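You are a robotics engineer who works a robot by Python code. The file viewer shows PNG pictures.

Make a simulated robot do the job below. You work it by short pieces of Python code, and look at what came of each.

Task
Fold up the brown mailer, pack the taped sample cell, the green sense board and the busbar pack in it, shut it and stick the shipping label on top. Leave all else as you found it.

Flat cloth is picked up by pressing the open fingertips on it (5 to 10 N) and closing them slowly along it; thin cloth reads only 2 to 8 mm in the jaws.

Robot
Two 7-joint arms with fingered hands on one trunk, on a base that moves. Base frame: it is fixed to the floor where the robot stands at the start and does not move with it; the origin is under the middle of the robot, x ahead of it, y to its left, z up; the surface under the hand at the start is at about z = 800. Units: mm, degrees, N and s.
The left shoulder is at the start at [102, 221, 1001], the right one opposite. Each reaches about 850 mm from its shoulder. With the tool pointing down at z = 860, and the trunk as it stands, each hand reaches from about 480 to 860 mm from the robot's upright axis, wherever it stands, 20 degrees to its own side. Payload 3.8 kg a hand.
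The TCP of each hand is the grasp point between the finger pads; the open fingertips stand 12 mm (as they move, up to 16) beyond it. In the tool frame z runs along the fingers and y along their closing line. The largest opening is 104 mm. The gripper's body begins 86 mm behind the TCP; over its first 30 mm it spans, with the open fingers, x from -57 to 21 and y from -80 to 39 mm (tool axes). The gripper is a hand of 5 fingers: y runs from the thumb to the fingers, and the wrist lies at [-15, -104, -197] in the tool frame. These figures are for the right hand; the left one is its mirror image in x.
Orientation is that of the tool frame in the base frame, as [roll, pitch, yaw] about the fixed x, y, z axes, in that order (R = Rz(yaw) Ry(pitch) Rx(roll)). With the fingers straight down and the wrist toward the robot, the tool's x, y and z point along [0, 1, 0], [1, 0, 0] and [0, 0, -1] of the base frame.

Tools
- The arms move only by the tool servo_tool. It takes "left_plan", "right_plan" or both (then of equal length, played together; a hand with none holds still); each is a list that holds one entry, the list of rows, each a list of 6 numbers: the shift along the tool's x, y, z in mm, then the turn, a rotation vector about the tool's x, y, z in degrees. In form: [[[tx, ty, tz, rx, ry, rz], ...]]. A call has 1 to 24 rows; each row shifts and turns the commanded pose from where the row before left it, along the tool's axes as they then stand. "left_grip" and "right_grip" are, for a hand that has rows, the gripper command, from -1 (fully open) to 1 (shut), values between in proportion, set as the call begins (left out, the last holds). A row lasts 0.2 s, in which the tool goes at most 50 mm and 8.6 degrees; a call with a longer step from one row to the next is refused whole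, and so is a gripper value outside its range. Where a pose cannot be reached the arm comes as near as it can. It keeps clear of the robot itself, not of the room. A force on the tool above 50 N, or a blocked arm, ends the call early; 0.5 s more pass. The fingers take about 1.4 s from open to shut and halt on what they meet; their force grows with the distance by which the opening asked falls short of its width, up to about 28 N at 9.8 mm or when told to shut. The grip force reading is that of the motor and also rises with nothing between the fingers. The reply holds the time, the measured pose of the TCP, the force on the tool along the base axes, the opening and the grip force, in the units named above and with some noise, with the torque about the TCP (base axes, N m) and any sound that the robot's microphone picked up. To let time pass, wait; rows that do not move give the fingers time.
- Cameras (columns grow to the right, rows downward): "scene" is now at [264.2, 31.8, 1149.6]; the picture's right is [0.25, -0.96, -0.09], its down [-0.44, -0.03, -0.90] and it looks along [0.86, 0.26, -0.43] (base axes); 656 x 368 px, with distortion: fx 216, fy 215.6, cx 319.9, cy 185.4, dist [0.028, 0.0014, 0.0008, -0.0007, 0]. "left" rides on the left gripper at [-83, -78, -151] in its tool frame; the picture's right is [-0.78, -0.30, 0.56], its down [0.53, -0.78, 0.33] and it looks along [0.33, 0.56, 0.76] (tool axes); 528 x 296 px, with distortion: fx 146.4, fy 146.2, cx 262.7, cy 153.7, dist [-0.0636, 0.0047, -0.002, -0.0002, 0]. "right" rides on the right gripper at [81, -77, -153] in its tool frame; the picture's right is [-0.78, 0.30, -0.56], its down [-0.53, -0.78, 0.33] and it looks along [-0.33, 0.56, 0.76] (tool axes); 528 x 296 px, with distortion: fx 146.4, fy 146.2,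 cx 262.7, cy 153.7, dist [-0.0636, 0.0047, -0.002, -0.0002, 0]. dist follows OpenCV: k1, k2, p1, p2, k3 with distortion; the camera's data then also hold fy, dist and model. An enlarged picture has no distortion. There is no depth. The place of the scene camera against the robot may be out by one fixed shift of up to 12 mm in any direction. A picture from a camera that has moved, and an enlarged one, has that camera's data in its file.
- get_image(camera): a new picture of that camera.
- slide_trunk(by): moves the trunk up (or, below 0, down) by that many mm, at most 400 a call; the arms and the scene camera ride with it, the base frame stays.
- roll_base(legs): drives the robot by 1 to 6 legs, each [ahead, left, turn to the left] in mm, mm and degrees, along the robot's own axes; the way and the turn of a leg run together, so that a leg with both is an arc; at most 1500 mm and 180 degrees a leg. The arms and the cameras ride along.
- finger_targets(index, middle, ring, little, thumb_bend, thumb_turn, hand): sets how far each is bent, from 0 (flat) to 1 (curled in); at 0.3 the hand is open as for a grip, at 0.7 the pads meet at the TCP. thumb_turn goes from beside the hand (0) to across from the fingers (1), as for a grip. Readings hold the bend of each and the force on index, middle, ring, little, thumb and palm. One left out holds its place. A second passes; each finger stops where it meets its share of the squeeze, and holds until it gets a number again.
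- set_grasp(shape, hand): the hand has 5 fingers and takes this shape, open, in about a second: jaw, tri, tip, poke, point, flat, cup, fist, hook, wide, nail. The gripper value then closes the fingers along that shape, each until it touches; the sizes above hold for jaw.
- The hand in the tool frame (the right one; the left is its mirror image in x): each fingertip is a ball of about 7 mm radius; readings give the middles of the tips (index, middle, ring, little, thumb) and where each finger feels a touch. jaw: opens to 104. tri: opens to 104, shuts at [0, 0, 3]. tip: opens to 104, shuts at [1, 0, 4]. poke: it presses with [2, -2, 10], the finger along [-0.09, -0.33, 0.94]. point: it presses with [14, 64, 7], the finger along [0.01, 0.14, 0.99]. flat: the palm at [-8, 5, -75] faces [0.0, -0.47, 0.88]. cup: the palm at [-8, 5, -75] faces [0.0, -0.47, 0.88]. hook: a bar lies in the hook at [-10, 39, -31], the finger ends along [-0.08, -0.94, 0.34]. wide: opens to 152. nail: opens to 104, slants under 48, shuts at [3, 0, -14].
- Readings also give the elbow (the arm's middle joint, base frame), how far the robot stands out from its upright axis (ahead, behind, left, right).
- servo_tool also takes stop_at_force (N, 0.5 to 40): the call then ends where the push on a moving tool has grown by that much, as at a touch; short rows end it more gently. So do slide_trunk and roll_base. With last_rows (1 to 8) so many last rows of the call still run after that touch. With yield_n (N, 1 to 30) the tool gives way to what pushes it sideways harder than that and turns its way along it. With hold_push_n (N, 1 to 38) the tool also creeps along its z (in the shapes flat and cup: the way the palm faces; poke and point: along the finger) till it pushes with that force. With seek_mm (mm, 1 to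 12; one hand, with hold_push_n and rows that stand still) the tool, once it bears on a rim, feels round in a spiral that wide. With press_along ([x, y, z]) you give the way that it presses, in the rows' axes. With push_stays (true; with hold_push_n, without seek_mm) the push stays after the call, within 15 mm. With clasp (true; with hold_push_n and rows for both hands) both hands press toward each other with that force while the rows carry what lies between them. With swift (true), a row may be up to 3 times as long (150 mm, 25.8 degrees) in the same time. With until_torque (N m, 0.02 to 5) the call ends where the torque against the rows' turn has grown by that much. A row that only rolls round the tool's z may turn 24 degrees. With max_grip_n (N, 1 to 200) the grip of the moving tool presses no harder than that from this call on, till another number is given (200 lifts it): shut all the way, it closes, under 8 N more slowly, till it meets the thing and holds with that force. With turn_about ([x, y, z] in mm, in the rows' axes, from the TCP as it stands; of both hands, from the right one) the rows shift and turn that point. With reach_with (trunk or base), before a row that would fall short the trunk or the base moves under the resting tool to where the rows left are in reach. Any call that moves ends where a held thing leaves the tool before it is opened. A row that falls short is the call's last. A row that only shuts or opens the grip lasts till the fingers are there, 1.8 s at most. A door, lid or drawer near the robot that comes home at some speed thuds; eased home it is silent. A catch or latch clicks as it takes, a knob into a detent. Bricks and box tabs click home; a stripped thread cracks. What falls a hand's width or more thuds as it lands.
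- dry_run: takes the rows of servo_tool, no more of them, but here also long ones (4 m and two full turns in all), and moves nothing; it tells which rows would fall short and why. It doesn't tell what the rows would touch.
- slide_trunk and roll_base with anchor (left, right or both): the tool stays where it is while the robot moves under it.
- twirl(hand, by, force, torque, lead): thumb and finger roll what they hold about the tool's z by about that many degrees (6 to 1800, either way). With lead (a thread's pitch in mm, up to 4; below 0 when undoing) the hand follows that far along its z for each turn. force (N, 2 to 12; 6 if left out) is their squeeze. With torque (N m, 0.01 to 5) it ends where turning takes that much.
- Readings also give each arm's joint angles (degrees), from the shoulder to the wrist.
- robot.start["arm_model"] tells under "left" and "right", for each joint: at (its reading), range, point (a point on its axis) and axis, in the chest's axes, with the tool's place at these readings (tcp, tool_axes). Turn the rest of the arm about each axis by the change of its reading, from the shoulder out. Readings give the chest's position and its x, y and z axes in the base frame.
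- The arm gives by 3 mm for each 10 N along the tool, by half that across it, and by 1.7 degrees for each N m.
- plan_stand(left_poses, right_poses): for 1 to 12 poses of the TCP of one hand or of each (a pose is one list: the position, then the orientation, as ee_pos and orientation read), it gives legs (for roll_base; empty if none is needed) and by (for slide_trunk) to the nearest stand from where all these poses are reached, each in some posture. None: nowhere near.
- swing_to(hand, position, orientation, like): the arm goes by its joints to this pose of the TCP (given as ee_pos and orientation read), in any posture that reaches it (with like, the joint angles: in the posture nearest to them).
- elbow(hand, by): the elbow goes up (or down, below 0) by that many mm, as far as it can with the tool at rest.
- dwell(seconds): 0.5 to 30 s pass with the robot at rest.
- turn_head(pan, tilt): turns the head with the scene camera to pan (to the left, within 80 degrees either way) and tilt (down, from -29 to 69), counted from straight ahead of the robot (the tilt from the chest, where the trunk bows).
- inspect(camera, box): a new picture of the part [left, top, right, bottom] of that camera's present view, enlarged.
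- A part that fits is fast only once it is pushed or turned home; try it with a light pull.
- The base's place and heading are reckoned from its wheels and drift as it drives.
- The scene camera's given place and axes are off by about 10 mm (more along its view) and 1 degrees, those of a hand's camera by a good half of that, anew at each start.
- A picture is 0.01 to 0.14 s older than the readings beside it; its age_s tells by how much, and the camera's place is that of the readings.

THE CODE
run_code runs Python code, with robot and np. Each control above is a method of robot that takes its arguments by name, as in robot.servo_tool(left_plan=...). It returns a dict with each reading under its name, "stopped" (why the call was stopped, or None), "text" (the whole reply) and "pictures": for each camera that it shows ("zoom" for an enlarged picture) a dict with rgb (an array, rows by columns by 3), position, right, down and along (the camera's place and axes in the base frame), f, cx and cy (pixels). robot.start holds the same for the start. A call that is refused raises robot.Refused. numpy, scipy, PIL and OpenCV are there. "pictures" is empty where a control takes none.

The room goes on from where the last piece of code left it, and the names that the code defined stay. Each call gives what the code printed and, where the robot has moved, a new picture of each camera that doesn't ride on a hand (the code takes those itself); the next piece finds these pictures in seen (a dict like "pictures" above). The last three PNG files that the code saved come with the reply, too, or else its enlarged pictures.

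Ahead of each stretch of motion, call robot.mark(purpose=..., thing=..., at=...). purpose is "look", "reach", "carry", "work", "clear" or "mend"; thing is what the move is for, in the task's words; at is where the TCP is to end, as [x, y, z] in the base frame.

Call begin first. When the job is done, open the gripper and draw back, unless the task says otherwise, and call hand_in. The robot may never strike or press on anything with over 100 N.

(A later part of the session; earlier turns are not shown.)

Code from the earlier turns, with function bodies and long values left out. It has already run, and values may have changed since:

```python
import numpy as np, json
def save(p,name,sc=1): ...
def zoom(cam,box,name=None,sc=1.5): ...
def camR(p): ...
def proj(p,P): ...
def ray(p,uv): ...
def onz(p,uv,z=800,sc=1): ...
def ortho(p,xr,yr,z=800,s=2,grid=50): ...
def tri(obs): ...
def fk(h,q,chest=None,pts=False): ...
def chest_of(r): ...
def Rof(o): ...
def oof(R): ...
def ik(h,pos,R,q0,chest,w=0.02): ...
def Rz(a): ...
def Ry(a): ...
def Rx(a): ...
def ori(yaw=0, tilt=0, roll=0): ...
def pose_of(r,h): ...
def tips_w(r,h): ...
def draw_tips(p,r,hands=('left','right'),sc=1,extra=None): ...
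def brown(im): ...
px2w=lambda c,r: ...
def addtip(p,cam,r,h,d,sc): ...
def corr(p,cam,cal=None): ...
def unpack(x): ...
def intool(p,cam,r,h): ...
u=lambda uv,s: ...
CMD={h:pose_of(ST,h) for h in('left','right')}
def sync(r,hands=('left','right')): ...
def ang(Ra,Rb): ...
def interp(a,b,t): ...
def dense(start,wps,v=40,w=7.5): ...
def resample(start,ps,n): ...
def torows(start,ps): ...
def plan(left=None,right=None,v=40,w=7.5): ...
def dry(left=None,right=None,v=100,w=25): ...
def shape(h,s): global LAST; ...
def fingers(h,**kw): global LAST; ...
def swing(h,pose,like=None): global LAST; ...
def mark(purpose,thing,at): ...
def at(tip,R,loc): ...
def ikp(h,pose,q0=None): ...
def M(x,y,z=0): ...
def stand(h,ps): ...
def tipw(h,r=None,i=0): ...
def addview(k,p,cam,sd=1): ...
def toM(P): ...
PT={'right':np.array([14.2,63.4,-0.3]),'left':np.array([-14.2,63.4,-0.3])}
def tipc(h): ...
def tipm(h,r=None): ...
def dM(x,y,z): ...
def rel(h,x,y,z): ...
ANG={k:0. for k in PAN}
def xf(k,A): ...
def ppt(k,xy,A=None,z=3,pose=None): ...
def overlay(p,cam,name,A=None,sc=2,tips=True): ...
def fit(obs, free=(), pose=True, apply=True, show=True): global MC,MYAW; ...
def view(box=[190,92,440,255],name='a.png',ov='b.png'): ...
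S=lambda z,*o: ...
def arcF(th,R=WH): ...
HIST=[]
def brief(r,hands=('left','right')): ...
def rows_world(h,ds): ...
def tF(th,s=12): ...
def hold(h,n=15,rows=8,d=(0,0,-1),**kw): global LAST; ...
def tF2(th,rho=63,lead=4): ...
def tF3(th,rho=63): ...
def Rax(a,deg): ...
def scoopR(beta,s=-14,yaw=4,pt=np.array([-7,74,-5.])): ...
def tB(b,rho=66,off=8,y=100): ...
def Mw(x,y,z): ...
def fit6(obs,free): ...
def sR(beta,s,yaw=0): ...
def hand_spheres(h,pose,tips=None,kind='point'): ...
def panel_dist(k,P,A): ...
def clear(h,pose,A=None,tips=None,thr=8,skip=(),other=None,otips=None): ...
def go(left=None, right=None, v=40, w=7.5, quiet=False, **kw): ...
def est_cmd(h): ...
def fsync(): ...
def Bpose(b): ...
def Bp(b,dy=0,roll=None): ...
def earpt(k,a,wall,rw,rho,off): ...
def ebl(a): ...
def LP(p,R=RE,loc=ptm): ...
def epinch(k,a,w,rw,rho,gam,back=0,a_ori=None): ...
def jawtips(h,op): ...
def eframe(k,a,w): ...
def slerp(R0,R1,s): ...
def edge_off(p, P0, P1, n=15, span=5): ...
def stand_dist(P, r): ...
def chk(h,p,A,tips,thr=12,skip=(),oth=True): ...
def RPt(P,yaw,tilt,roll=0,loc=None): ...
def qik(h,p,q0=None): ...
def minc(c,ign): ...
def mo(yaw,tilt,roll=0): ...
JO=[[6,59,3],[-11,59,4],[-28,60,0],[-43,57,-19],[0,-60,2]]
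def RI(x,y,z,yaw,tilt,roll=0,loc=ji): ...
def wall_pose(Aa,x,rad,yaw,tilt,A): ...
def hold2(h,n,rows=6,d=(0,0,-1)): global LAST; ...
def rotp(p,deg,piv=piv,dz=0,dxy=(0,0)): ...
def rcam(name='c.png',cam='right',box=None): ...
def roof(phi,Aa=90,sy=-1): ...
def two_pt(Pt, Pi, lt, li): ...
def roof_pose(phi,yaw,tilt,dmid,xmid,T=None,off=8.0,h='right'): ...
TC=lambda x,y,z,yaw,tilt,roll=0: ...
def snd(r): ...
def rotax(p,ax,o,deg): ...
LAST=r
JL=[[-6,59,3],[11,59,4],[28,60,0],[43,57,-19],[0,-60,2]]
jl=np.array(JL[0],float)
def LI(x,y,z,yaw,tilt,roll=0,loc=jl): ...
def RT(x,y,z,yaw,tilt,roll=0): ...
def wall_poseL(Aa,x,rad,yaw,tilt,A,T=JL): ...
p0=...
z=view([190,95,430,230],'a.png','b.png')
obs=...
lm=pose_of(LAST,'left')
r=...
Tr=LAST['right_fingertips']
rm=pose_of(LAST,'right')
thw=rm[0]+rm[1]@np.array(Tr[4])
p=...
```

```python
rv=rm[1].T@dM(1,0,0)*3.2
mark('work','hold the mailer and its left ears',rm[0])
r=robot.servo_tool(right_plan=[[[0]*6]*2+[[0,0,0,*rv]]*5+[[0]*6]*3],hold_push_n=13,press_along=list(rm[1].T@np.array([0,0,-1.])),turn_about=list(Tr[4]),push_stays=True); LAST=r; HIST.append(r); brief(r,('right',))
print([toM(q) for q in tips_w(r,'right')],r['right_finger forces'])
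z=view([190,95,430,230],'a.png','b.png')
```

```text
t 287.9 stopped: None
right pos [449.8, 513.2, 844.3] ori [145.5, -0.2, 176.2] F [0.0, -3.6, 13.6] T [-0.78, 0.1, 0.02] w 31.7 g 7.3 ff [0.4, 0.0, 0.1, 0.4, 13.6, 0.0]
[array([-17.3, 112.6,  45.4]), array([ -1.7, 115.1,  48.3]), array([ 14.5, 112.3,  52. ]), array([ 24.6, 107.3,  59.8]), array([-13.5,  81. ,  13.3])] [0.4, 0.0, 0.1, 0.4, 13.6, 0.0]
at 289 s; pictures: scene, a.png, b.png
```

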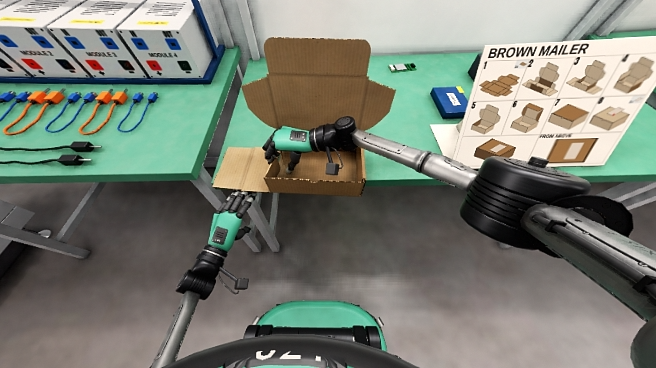

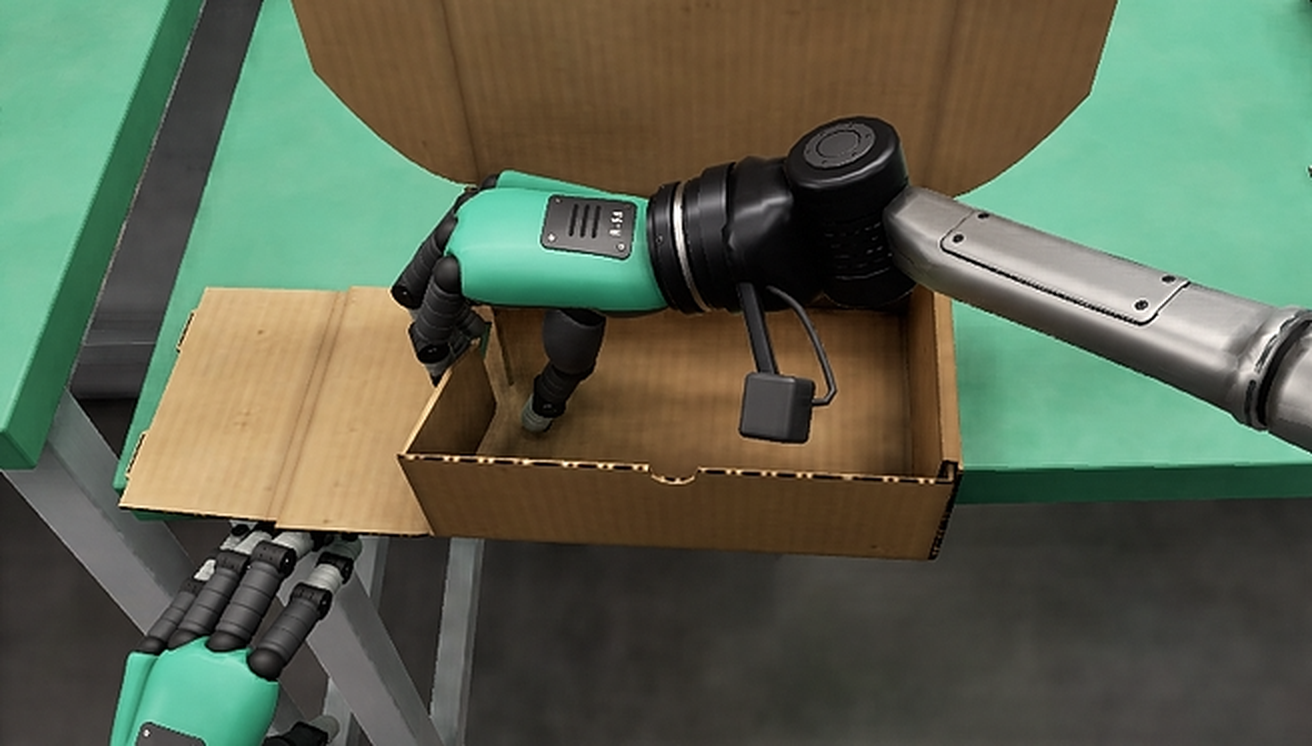

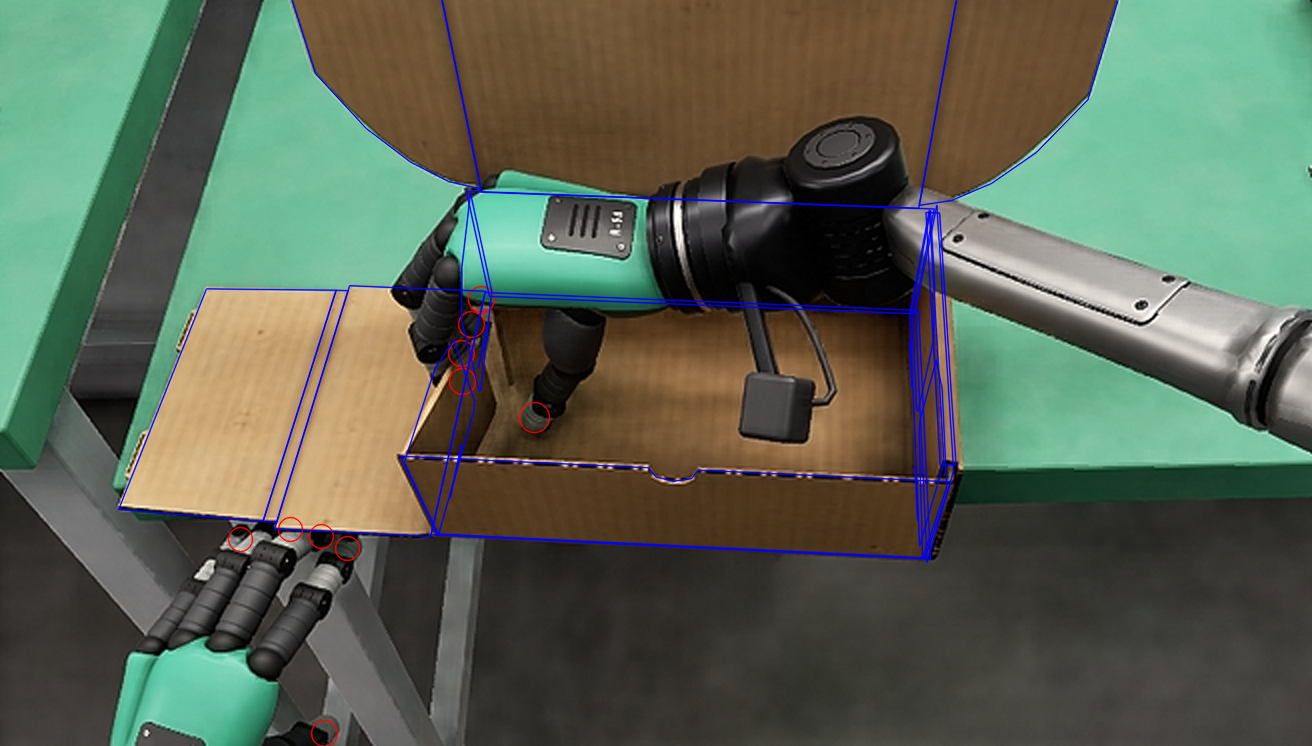

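```python
ANG.update(eBL=105,eFL=105); sync(LAST,('left',))
ups=[LI(-75,178,-8,-14,54),LI(-74,177,10,-16,53)]
for Aa,x,yaw,tilt in ((28,-64,-20,52),(42,-54,-25,50),(56,-46,-30,48),(68,-40,-34,46),(79,-36,-38,44)):
    p,A,off=wall_poseL(Aa,x,60,yaw,tilt,ANG); ups.append(p)
    print(Aa,off,toM(p[0]+p[1]@jl),{k:v for k,v in chk('left',p,A,JL,thr=8).items() if k[:2] not in('AL','SL','IL')},{k:v for k,v in clear('right',pose_of(LAST,'right'),A,LAST['right_fingertips'],thr=10).items() if k[:2] in('AL','SL','IL')})
d=dry(left=ups)
if 'every row' in d['text']:
    mark('work','left side wall of the mailer',ups[-1][0])
    r=go(left=ups,v=16,retry=True)
    print([toM(q) for q in tips_w(r,'right')],r['right_finger forces'],r['left_finger forces'])
    ANG.update(AL=79)
    z=view([190,95,430,230],'a.png','b.png')
```

```text
28 18.0 [-64.  185.9  15.3] {} {}
42 14.0 [-54.  178.5  32.7] {} {}
56 9.0 [-46.  165.5  47.7] {} {}
68 9.0 [-40.  155.3  55.3] {} {}
79 9.0 [-36.  144.8  60.2] {} {'AL:f1': 1, 'AL:t1': 1, 'AL:f2': 2, 'AL:t2': 2, 'AL:f3': 8, 'AL:t3': 8, 'SL:f1': -1, 'SL:t1': -1, 'SL:f2': 0, 'SL:t2': 0, 'SL:f3': 7, 'SL:t3': 7, 'IL:f1': -1, 'IL:t1': -1, 'IL:f2': 0, 'IL:t2': 0, 'IL:f3': 7, 'IL:t3': 7}
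every row is in reach
left fingertips at the last pose, as now bent (base frame): [[426.0, 538.0, 857.0], [439.0, 549.0, 858.0], [448.0, 562.0, 861.0], [447.0, 585.0, 873.0], [366.0, 599.0, 777.0]]
t 293.9 stopped: None
left pos [396.5, 570.8, 817.7] ori [136.1, 0.2, 48.8] F [0.5, 2.9, -2.4] T [-0.06, 0.08, 0.12] w 97.3 g 0.1 ff [3.2, 0.0, 0.0, 0.0, 0.1, 0.0]
  lag left [-0.9  0.4 -2.7] 0.3 q [-10.0, 36.3, -10.8, 98.1, 128.2, -26.8, -101.0] elb [-59.9, 784.6, 984.6] tip [-36.6 145.4  57.5] [-4.4, 57.3, 2.3] touch [[-8.8, 64.2, 8.9], None, None, None, None]
  other right [0.3, -2.8, 12.0] [-18.  173.1  76.8]
[array([-16.4, 115.8,  48.1]), array([ -2.4, 115. ,  48.7]), array([ 13.8, 112.2,  52.4]), array([ 25.1, 110. ,  61.4]), array([-12.3,  81.3,  14.6])] [0.3, 1.2, 0.0, 0.4, 12.6, 0.1] [3.2, 0.0, 0.0, 0.0, 0.1, 0.0]
at 295 s; pictures: scene, a.png, b.png
```

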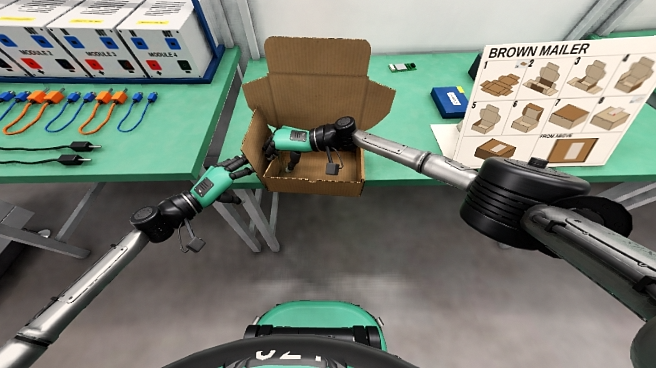

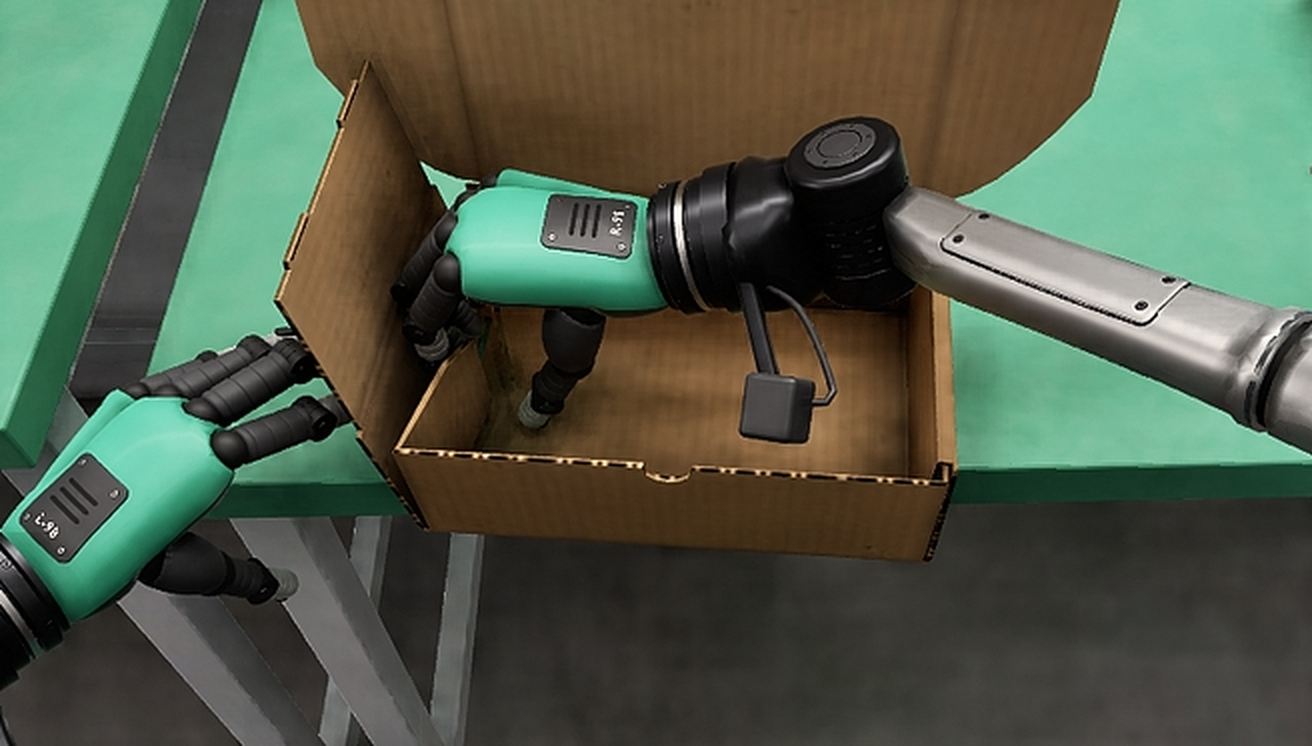

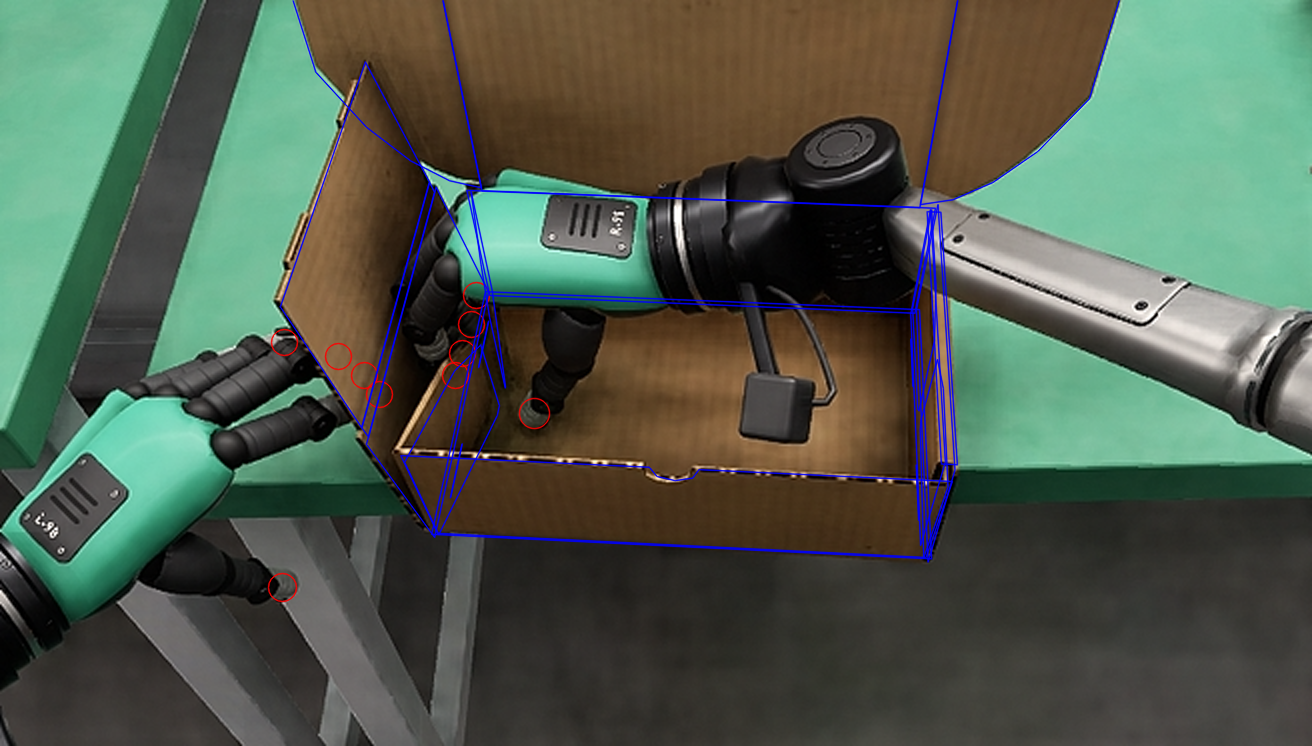

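```python
JH=jawtips('left',66); jh=np.array(JH[0],float); print(JH)
def LH(x,y,z,yaw,tilt,roll=0): return at(M(x,y,z),mo(yaw,tilt,roll),jh)
pA,A,off=wall_poseL(34,-40,118,-50,44,ANG,T=JH) if False else (None,None,None)
def wall_poseH(Aa,x,rad,yaw,tilt,A,gap=0):
    a=np.radians(Aa); A=dict(A); A['AL']=Aa
    for off in np.arange(6,80,1.):
        y=124.5+rad*np.cos(a)+off*np.sin(a); zz=3+rad*np.sin(a)-off*np.cos(a)
        p=LH(x,y,zz,yaw,tilt); c=clear('left',p,A,JH,thr=gap+1)
        if min([v for k,v in c.items() if k[:2] in('AL','SL','IL')]+[99])>=gap: return p,A,off
pm,A,off=wall_poseH(55,-42,85,-42,46,ANG)
pA,A,off=wall_poseH(38,-44,118,-48,48,ANG)
print(off,[toM(pA[0]+pA[1]@np.array(q)) for q in JH],chk('left',pA,A,JH,thr=14))
d=dry(left=[pm,pA])
```

```text
[[-6, 40.3, 3.5], [11, 40.3, 3.8], [27, 41.0, 0], [43, 39.3, -12.0], [0, -41.0, 3]]
27.0 [array([-44. , 234.1,  54.4]), array([-31.2, 245.3,  54.2]), array([-20.9, 257.8,  57.2]), array([-15.7, 276. ,  64. ]), array([-76.2, 278.8,  -5.7])] {'IL:f0': 3, 'IL:t0': 3, 'IL:f1': 0, 'IL:t1': 0, 'IL:f2': 11, 'IL:t2': 11}
every row is in reach
left fingertips at the last pose, as now bent (base frame): [[431.0, 619.0, 866.0], [446.0, 627.0, 866.0], [457.0, 639.0, 870.0], [459.0, 661.0, 880.0], [386.0, 684.0, 780.0]]
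at 297 s; pictures: scene
```

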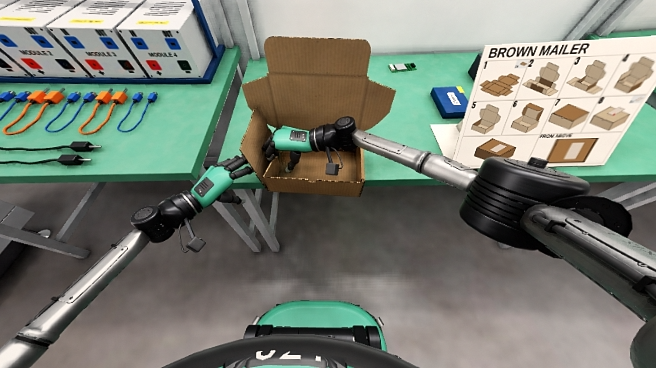

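```python
pA,A,off=wall_poseH(41,-46,118,-48,47,ANG)
print([toM(pA[0]+pA[1]@np.array(q)) for q in JH],chk('left',pA,A,JH,thr=14))
mark('work','left inner wall of the mailer',pA[0])
r=go(left=[pm,pA],v=22,retry=True,left_grip=-0.27)
print(r['left_fingertips'],r['left_finger forces'],r['right_contact_force'])
ANG.update(AL=41); PT['left']=jh
z=view([190,95,430,230],'a.png','b.png')
```

```text
[array([-46. , 230. ,  61.5]), array([-33.2, 241.2,  61.3]), array([-22.9, 253.6,  64.4]), array([-17.6, 271.7,  71.4]), array([-78.9, 275.4,   2.4])] {'IL:f0': 2, 'IL:t0': 2, 'IL:f1': 0, 'IL:t1': 0, 'IL:f2': 12, 'IL:t2': 12}
t 300.1 stopped: None
left pos [406.6, 647.5, 832.3] ori [133.1, -0.1, 38.7] F [0.7, -0.6, 0.0] T [-0.01, 0.01, 0.0] w 66.1 g 0.0 ff [0.1, 0.0, 0.0, 0.0, 0.0, 0.1]
  lag left [-1.2 -1.8 -1.2] 0.2 q [-2.0, 40.0, -5.3, 81.8, 134.9, -52.0, -104.8] elb [-21.8, 797.5, 998.3] tip [-38.8 218.9  74.3] [-5.8, 40.1, 3.1] touch None
  other right [0.2, -2.0, 12.4] [-18.1 173.1  76.7]
[[-5.8, 40.1, 3.1], [11.2, 39.7, 4.2], [27.3, 41.1, -0.3], [43.4, 42.2, -12.4], [0.6, -40.3, 3.2]] [0.1, 0.0, 0.0, 0.0, 0.0, 0.1] [0.2, -2.0, 12.4]
at 301 s; pictures: scene, a.png, b.png
```

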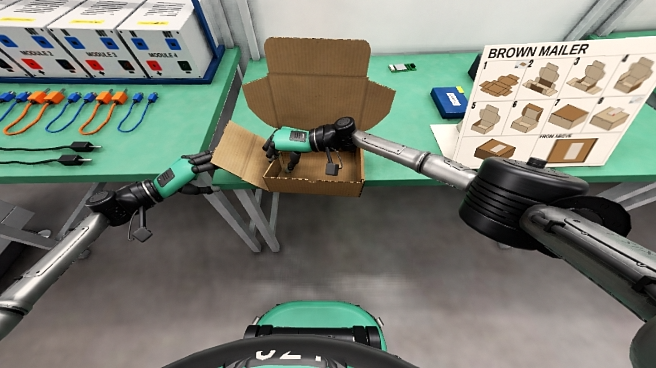

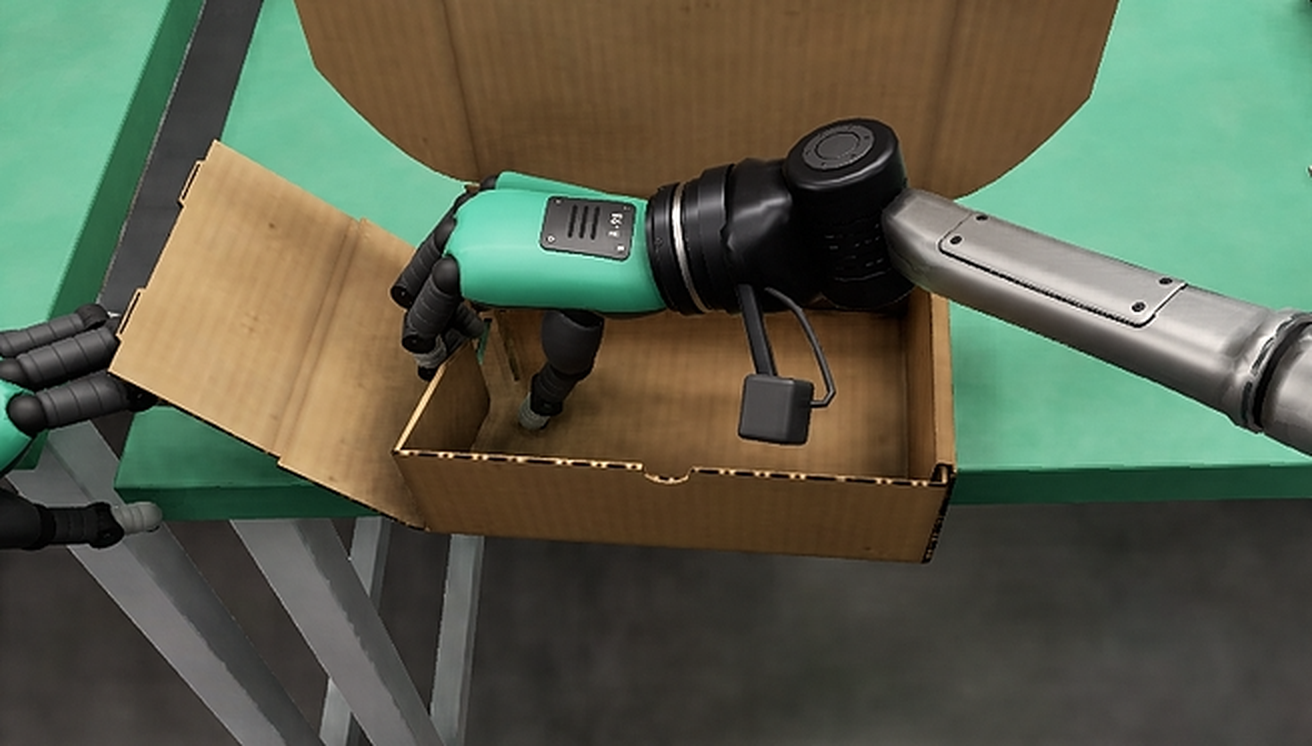

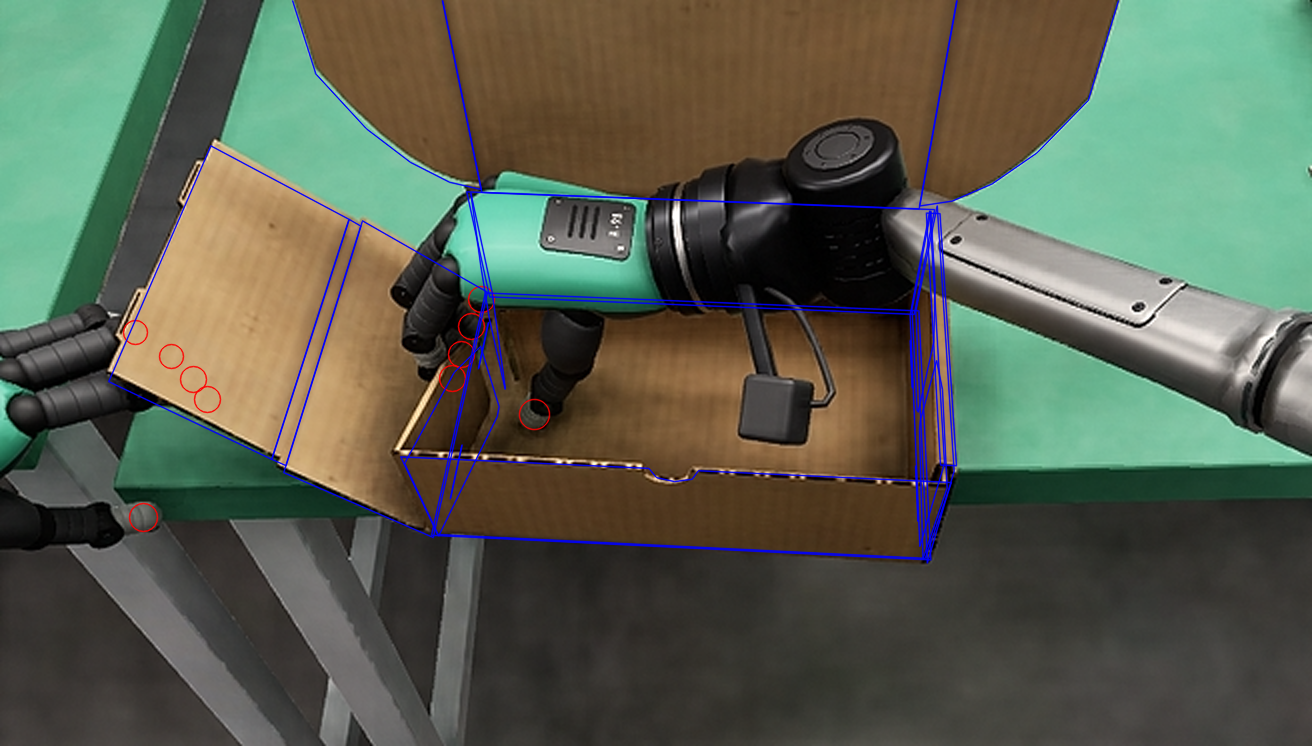

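```python
est_cmd('right'); rm=pose_of(LAST,'right'); Tr=LAST['right_fingertips']; tt=np.array(Tr[4])
def RTT(x,y,z,yaw,tilt): return at(M(x,y,z),mo(yaw,tilt),tt)
Rw=[(rm[0]+dM(0,6,8),rm[1]),(rm[0]+dM(0,22,20),rm[1]),(rm[0]+dM(0,22,46),rm[1]),RTT(-12,20,58,78,24),RTT(-12,-45,35,58,14),RTT(-12,-60,15,50,11)]
A=dict(ANG);A.update(eBL=86,eFL=82)
for p in Rw[2:]: print(chk('right',p,A,Tr,thr=12))
for phi in (60,90,120):
    A2=dict(A);A2.update(AL=90,SL=phi/2,IL=phi/2); print(phi,clear('right',Rw[-1],A2,Tr,thr=30))
d=dry(right=Rw)
if 'every row' in d['text']:
    mark('reach','hold the base of the mailer',Rw[-1][0])
    r=go(right=Rw,v=28,retry=True)
    r=hold2('right',20,8)
    print([toM(q) for q in tips_w(r,'right')],r['right_finger forces'])
    ANG.update(eBL=86,eFL=82)
    z=view([190,95,430,230],'a.png','b.png')
```

```text
{}
{}
{}
{'base:thtip': 4, 'B:f3': 10, 'B:t3': 10, 'lid:f3': 11, 'table:thtip': 7}
60 {'base:t0': 21, 'base:t1': 23, 'base:t2': 27, 'base:thumb': 23, 'base:thtip': 4, 'B:f1': 29, 'B:t1': 29, 'B:f2': 16, 'B:t2': 16, 'B:f3': 10, 'B:t3': 10, 'lid:f2': 18, 'lid:t2': 20, 'lid:f3': 11, 'lid:t3': 13, 'lid:palm': 16, 'table:t0': 24, 'table:t1': 26, 'table:thumb': 26, 'table:thtip': 7}
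90 {'base:t0': 21, 'base:t1': 23, 'base:t2': 27, 'base:thumb': 23, 'base:thtip': 4, 'B:f1': 29, 'B:t1': 29, 'B:f2': 16, 'B:t2': 16, 'B:f3': 10, 'B:t3': 10, 'lid:f2': 18, 'lid:t2': 20, 'lid:f3': 11, 'lid:t3': 13, 'lid:palm': 16, 'table:t0': 24, 'table:t1': 26, 'table:thumb': 26, 'table:thtip': 7}
120 {'base:t0': 21, 'base:t1': 23, 'base:t2': 27, 'base:thumb': 23, 'base:thtip': 4, 'B:f1': 29, 'B:t1': 29, 'B:f2': 16, 'B:t2': 16, 'B:f3': 10, 'B:t3': 10, 'lid:f2': 18, 'lid:t2': 20, 'lid:f3': 11, 'lid:t3': 13, 'lid:palm': 16, 'table:t0': 24, 'table:t1': 26, 'table:thumb': 26, 'table:thtip': 7}
every row is in reach
right fingertips at the last pose, as now bent (base frame): [[463.0, 364.0, 831.0], [477.0, 357.0, 833.0], [488.0, 345.0, 837.0], [496.0, 339.0, 848.0], [439.0, 331.0, 815.0]]
t 303.6 stopped: None
right pos [473.9, 367.0, 825.7] ori [169.2, 0.1, 136.4] F [-0.1, -0.9, 0.2] T [0.01, -0.01, 0.01] w 34.4 g 0.1 ff [0.0, 0.0, 0.1, 0.0, 0.0, 0.0]
  lag right [ 0.8 -0.5 -0.1] 0.3 q [103.6, 17.7, -146.4, 87.8, 145.7, 11.5, -30.7] elb [248.1, 98.7, 1253.5] tip [54.3 27.1 34.8] [4.9, -5.9, -5.3] touch None
  other left [0.5, 0.1, 0.1] [-44.5 228.4  58. ]
t 305.4 stopped: None
right pos [475.7, 368.5, 821.0] ori [170.5, 0.2, 136.3] F [0.2, 2.0, 19.5] T [-0.77, 0.84, -0.01] w 35.3 g 9.7 ff [0.0, 0.0, 0.1, 0.0, 19.4, 0.1]
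[array([ 14.8, -21.8,  26.2]), array([ 26.7, -30.8,  28.1]), array([ 38.5, -41.9,  32.6]), array([ 46.9, -48.4,  40.9]), array([-12.8, -60.5,  11.2])] [0.0, 0.0, 0.1, 0.0, 19.4, 0.1]
at 305 s; pictures: scene, a.png, b.png
```

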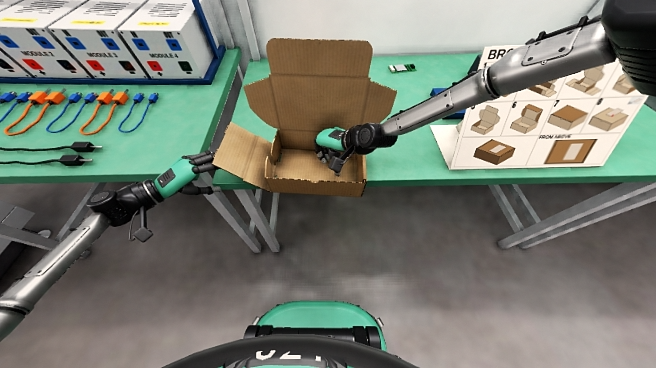

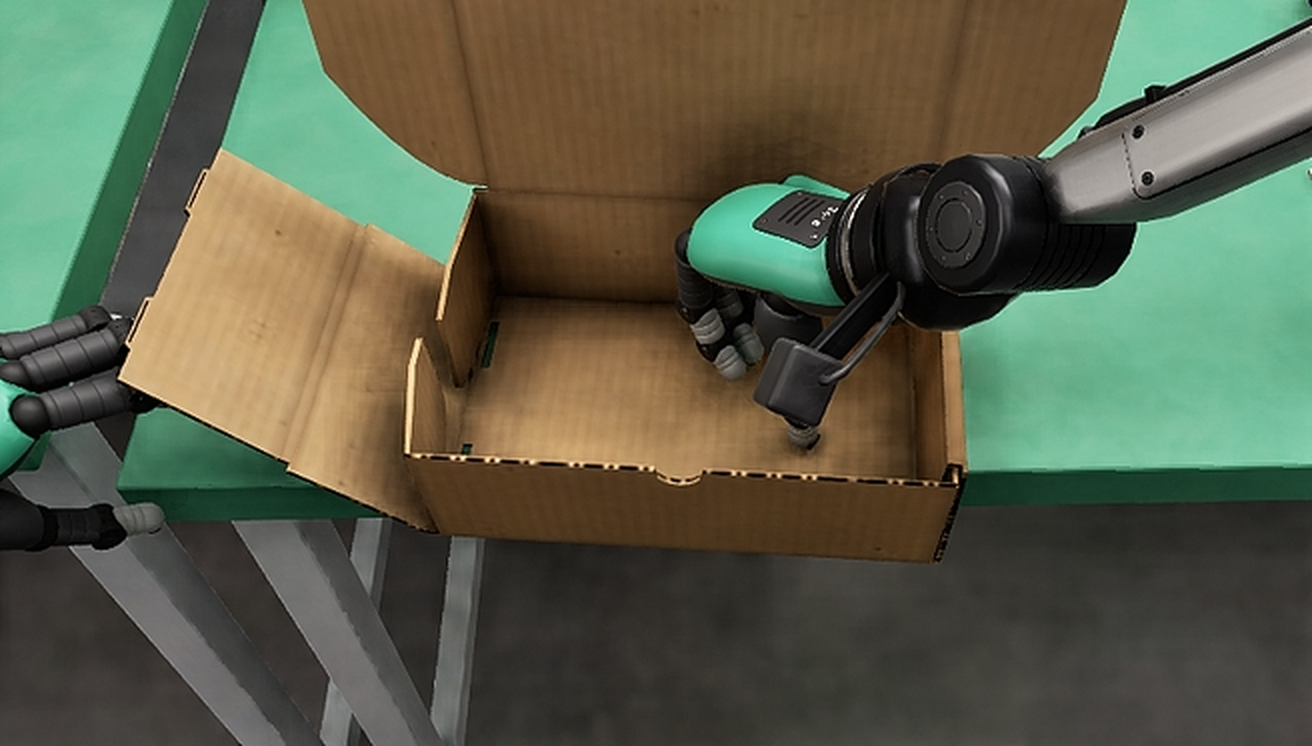

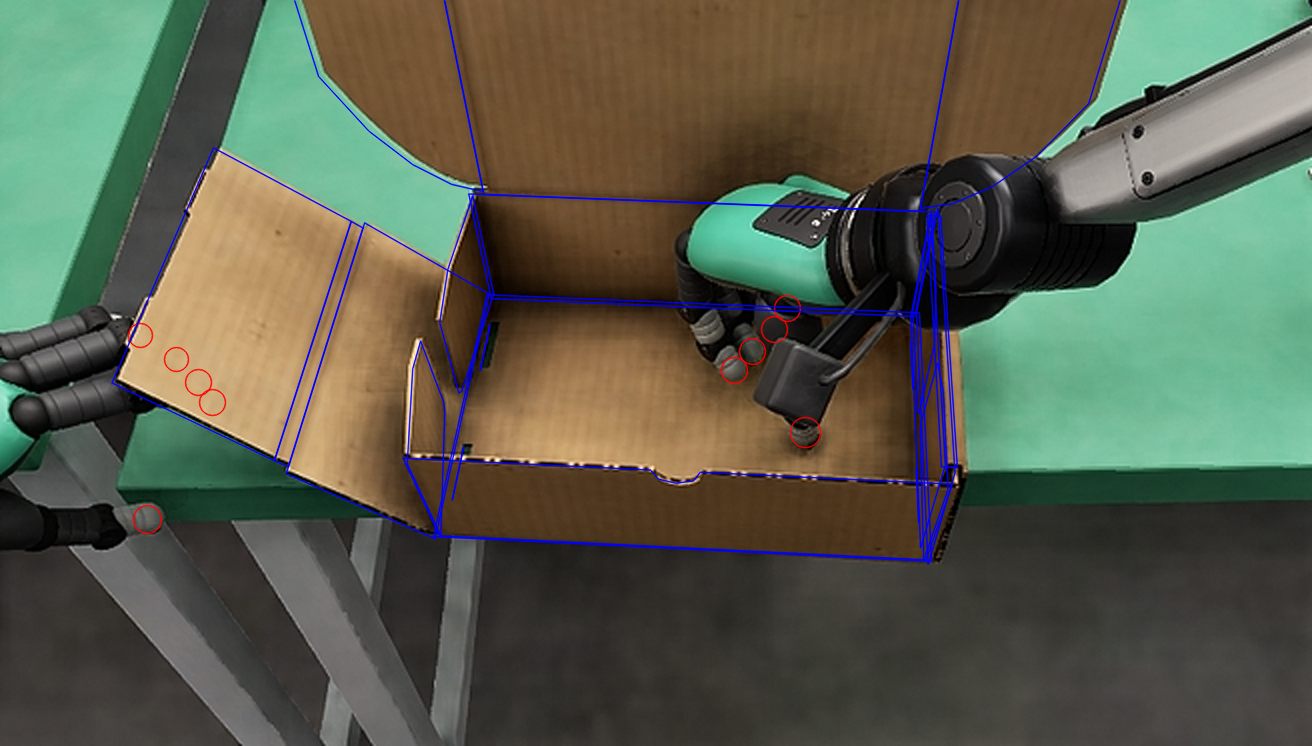

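```python
obs=S(z,('IL',(-76.3,286.5),(119,377)),('IL',(76.3,286.5),(221,150)),('AL',(-83.3,204),(286,467)),('AL',(83.3,204),(369,225)),('base',(26,119),(486,366)),('base',(60,119),(495,322)),('base',(-26,119),(467,445)),('base',(-82.3,124.5),(438,533)),('base',(-82.3,-124.5),(937,561)),('F',(-159.6,122),(408,454)),('F',(-159.6,0),(679,470)),('dL',(228.6,183),(326,73)),('dR',(228.6,-183),(1096,100)))
fit(obs,free=('B','F','AL'))
sync(LAST,('left',))
def roof2(phi,Aa=90,sy=1):
    a=np.radians(Aa); t=np.radians(phi/2); f=np.radians(phi)
    dirv=lambda ang: np.array([sy*np.cos(ang),np.sin(ang)])
    B=np.array([sy*125.3,1.5])+76*dirv(a); C=B+6.5*dirv(a+t); return C,dirv(a+f),dirv(a+f-np.pi/2)
def LR(phi,Aa,d,off,x,yaw,tilt,roll=0):
    C,e,n=roof2(phi,Aa); P=C+d*e+off*n
    return LH(x,P[0],P[1],yaw,tilt,roll)
w=[wall_poseH(56,-44,122,-56,46,ANG)[0],wall_poseH(72,-40,124,-68,44,ANG)[0],LR(10,86,46,11,-36,-80,42),LR(28,90,48,11,-33,-90,41),LR(48,90,49,10,-32,-90,39),LR(68,90,49,9,-32,-90,35),LR(86,90,48,8.5,-32,-90,28),LR(102,90,48,8.5,-32,-90,22)]
for p,(Aa,phi) in zip(w,((56,0),(72,0),(86,10),(90,28),(90,48),(90,68),(90,86),(90,102))):
    A=dict(ANG);A.update(AL=Aa,SL=phi/2,IL=phi/2,eBL=90,eFL=90)
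    print(Aa,phi,toM(p[0]+p[1]@jh),toM(p[0]+p[1]@np.array(JH[4])),{k:v for k,v in chk('left',p,A,JH,thr=10).items() if not k.startswith(('IL:t','IL:f'))})
d=dry(left=w)
if 'every row' in d['text']:
    mark('work','left inner wall of the mailer',w[-1][0])
    r=go(left=w,v=16,w=5,retry=True)
    print([toM(q) for q in tips_w(r,'left')],r['left_finger forces'])
    ANG.update(AL=90,SL=51,IL=51,eBL=90,eFL=90)
    z=view([210,105,390,207],'a.png','b.png'); rcam('c.png','left')
```

```text
pose [454.9 387.   -3.8] {'B': np.float64(88.0), 'F': np.float64(84.8), 'AL': np.float64(40.3)} res [-1.   1.6 -1.  -2.   2.3  1.8  0.6 -2.5 -0.4  1.   0.3 -0.2  0.9 -0.8 -0.1  0.1 -0.8 -0.1  0.1  0.4  0.3 -0.4  0.3 -0.6 -0.5  1. ]
56 0 [-44.  202.7  97.4] [-70.8 253.1  39.3] {}
72 0 [-40.  171.4 118.1] [-56.5 228.2  62. ] {}
86 10 [-36.  136.6 130.7] [-40.6 197.5  76.7] {}
90 28 [-33.  110.9 131.4] [-27.  172.6  78.4] {}
90 48 [-32.   92.9 123.7] [-26.  156.4  72.9] {}
90 68 [-32.   79.6 109.6] [-26.  146.5  63.4] {}
90 86 [-32.   73.6  94.1] [-26.  145.6  56.4] {}
90 102 [-32.   71.5  79.9] [-26.  147.1  49.9] {}
every row is in reach
left fingertips at the last pose, as now bent (base frame): [[428.0, 461.0, 880.0], [445.0, 460.0, 880.0], [461.0, 459.0, 884.0], [477.0, 462.0, 896.0], [439.0, 535.0, 851.0]]
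t 309.9 stopped: None
left pos [436.6, 498.6, 870.4] ori [157.4, -0.2, -3.9] F [0.6, 0.4, 2.5] T [-0.1, -0.05, -0.01] w 66.0 g 0.0 ff [0.1, 1.9, 0.0, 0.0, 0.0, 0.0]
  lag left [ 0.3 -0.1  3.3] 0.6 q [43.4, 33.0, -40.9, 69.4, 106.4, -75.8, -84.1] elb [150.2, 755.6, 1041.9] tip [-31.8  71.6  83.6] [-5.8, 40.1, 3.1] touch [None, [11.4, 41.9, 13.2], None, None, None]
  other right [2.3, 2.2, 18.3] [54.8 31.7 29. ]
[array([-31.6,  71.9,  83.9]), array([-13.1,  71.2,  83.2]), array([ 1.5, 72.2, 87.6]), array([17.6, 75.8, 99.2]), array([-25.3, 147. ,  53.2])] [0.1, 1.9, 0.0, 0.0, 0.0, 0.0]
at 310 s; pictures: scene, a.png, b.png, c.png
```

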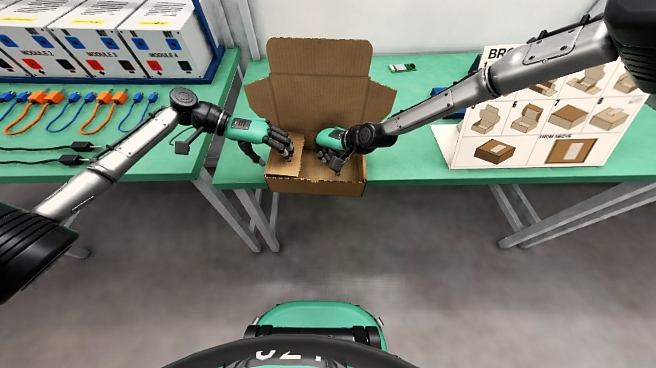

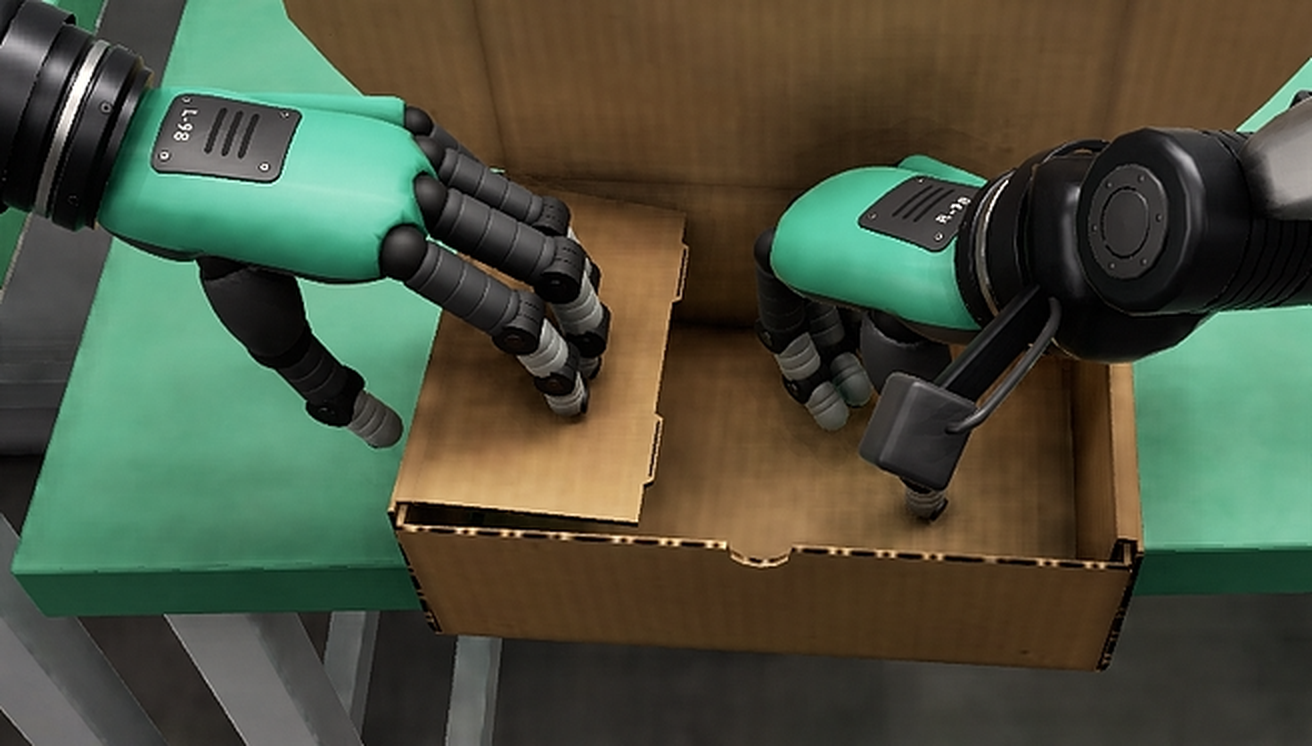

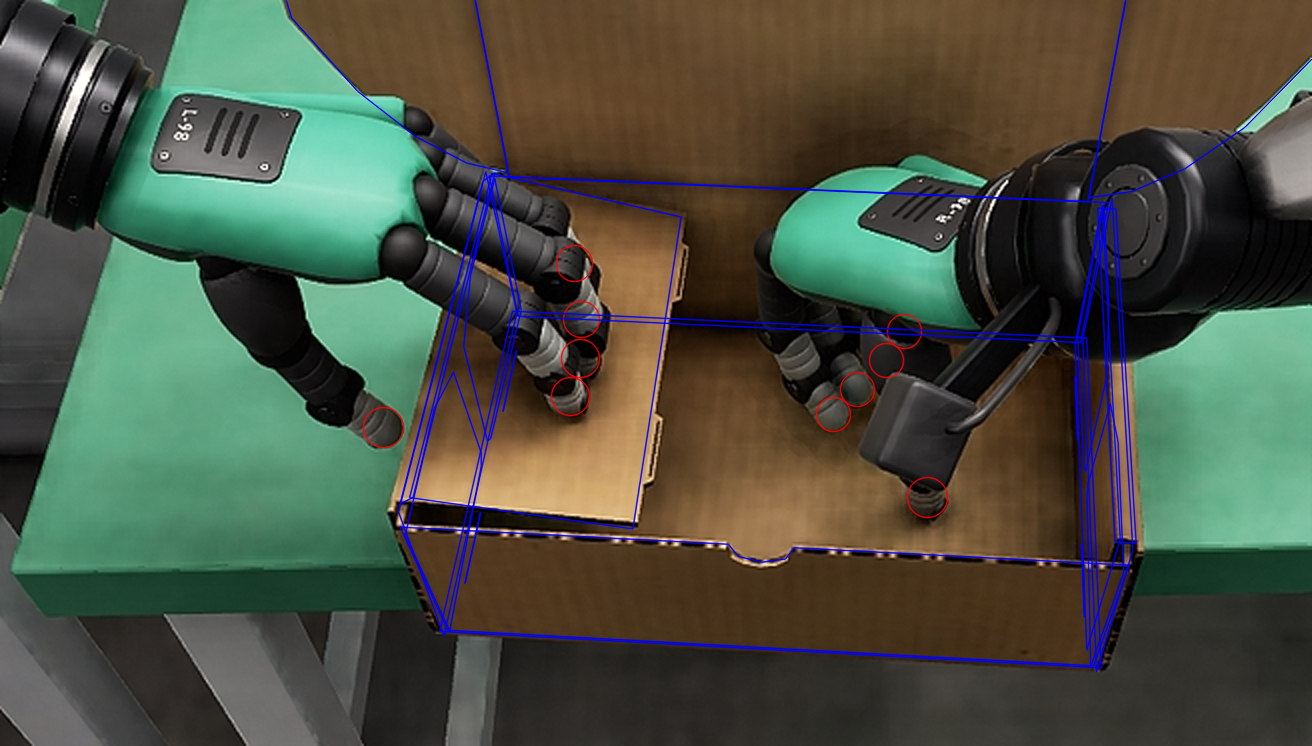

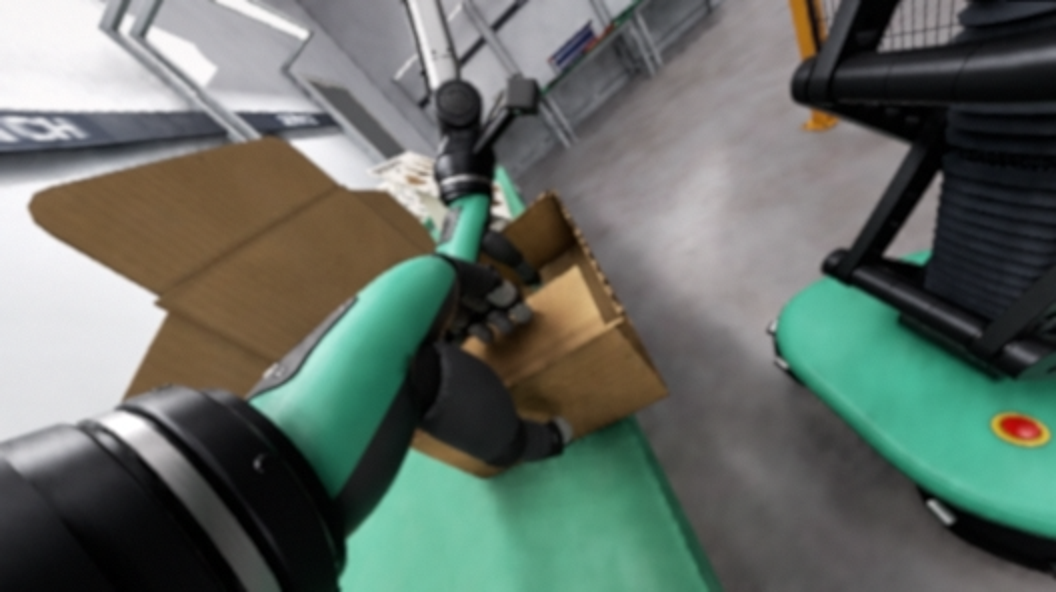

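```python
w=[LR(120,90,49,8.5,-32,-90,15),LR(138,90,50,8,-32,-90,8),LR(156,90,50,7.5,-32,-90,2)]
print([toM(p[0]+p[1]@jh) for p in w],toM(w[-1][0]))
mark('work','left inner wall of the mailer',M(-26,137,31))
r=go(left=w,v=12,w=4,retry=True)
print([toM(q) for q in tips_w(r,'left')],r['left_finger forces'])
w=[TC(-26,135,31,-90,0),TC(-26,137,30,-90,0)]
r=go(left=w+[w[-1]]*6,v=4,w=3,retry=True,left_grip=1.0)
print([toM(q) for q in tips_w(r,'left')],r['left_finger forces'],r['left_fingertips'],r['left_touch'],snd(r))
ANG.update(SL=90,IL=90)
z=view([210,105,390,207],'a.png',None); rcam('c.png','right')
```

```text
[array([-32. ,  73. ,  63.6]), array([-32. ,  79.8,  48. ]), array([-32. ,  91.8,  36.2])] [-26.  132.2  38.3]
t 311.6 stopped: None
left pos [438.0, 519.6, 838.8] ori [177.7, 0.0, -4.1] F [-0.3, -2.2, 0.9] T [-0.06, -0.08, -0.05] w 65.1 g 0.0 ff [0.6, 1.5, 0.0, 0.1, 0.1, 0.1]
  lag left [ 0.3 -1.   1.5] 0.4 q [49.3, 34.9, -51.8, 73.7, 91.3, -73.5, -72.6] elb [161.4, 762.7, 1060.7] tip [-31.9  90.8  37.9] [-5.8, 40.1, 3.1] touch [[-5.9, 35.0, 5.8], [10.9, 34.5, 5.8], None, None, None]
  other right [0.5, 2.9, 19.5] [54.9 31.6 29.1]
[array([-31.7,  91. ,  38.3]), array([-14.6,  91.3,  37.9]), array([ 1.4, 90. , 41.7]), array([17.5, 89.3, 53.9]), array([-25.2, 172. ,  35.6])] [0.6, 1.5, 0.0, 0.1, 0.1, 0.1]
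t 313.9 stopped: None
left pos [438.2, 526.4, 831.8] ori [179.7, -0.3, -4.1] F [0.3, -2.3, 1.8] T [-0.08, -0.01, 0.02] w 49.8 g 0.0 ff [1.2, 0.7, 0.8, 0.2, 0.0, 0.0]
  lag left [0.2 1.  2.8] 0.5 q [49.3, 35.1, -52.6, 73.9, 89.6, -73.2, -72.3] elb [160.3, 764.8, 1060.0] tip [-32.1  97.7  29.5] [-5.8, 40.1, 3.1] touch [[-5.9, 34.5, 5.3], [9.5, 34.8, 6.2], [27.0, 34.6, 2.1], None, None]
  other right [1.3, 2.1, 19.2] [54.9 31.5 29.1]
[array([-31.9,  97.9,  29.9]), array([-15.7,  97.4,  28.6]), array([ 2.1, 98.1, 33.4]), array([ 16.1, 101.5,  44.5]), array([-26. , 160. ,  29.7])] [1.2, 0.7, 0.8, 0.2, 0.0, 0.0] [[-5.8, 40.1, 3.1], [10.4, 40.5, 4.5], [28.2, 39.7, -0.2], [42.3, 36.3, -11.3], [-0.2, -22.1, 3.0]] [[-5.9, 34.5, 5.3], [9.5, 34.8, 6.2], [27.0, 34.6, 2.1], None, None] []
at 316 s; pictures: scene, a.png, c.png
```

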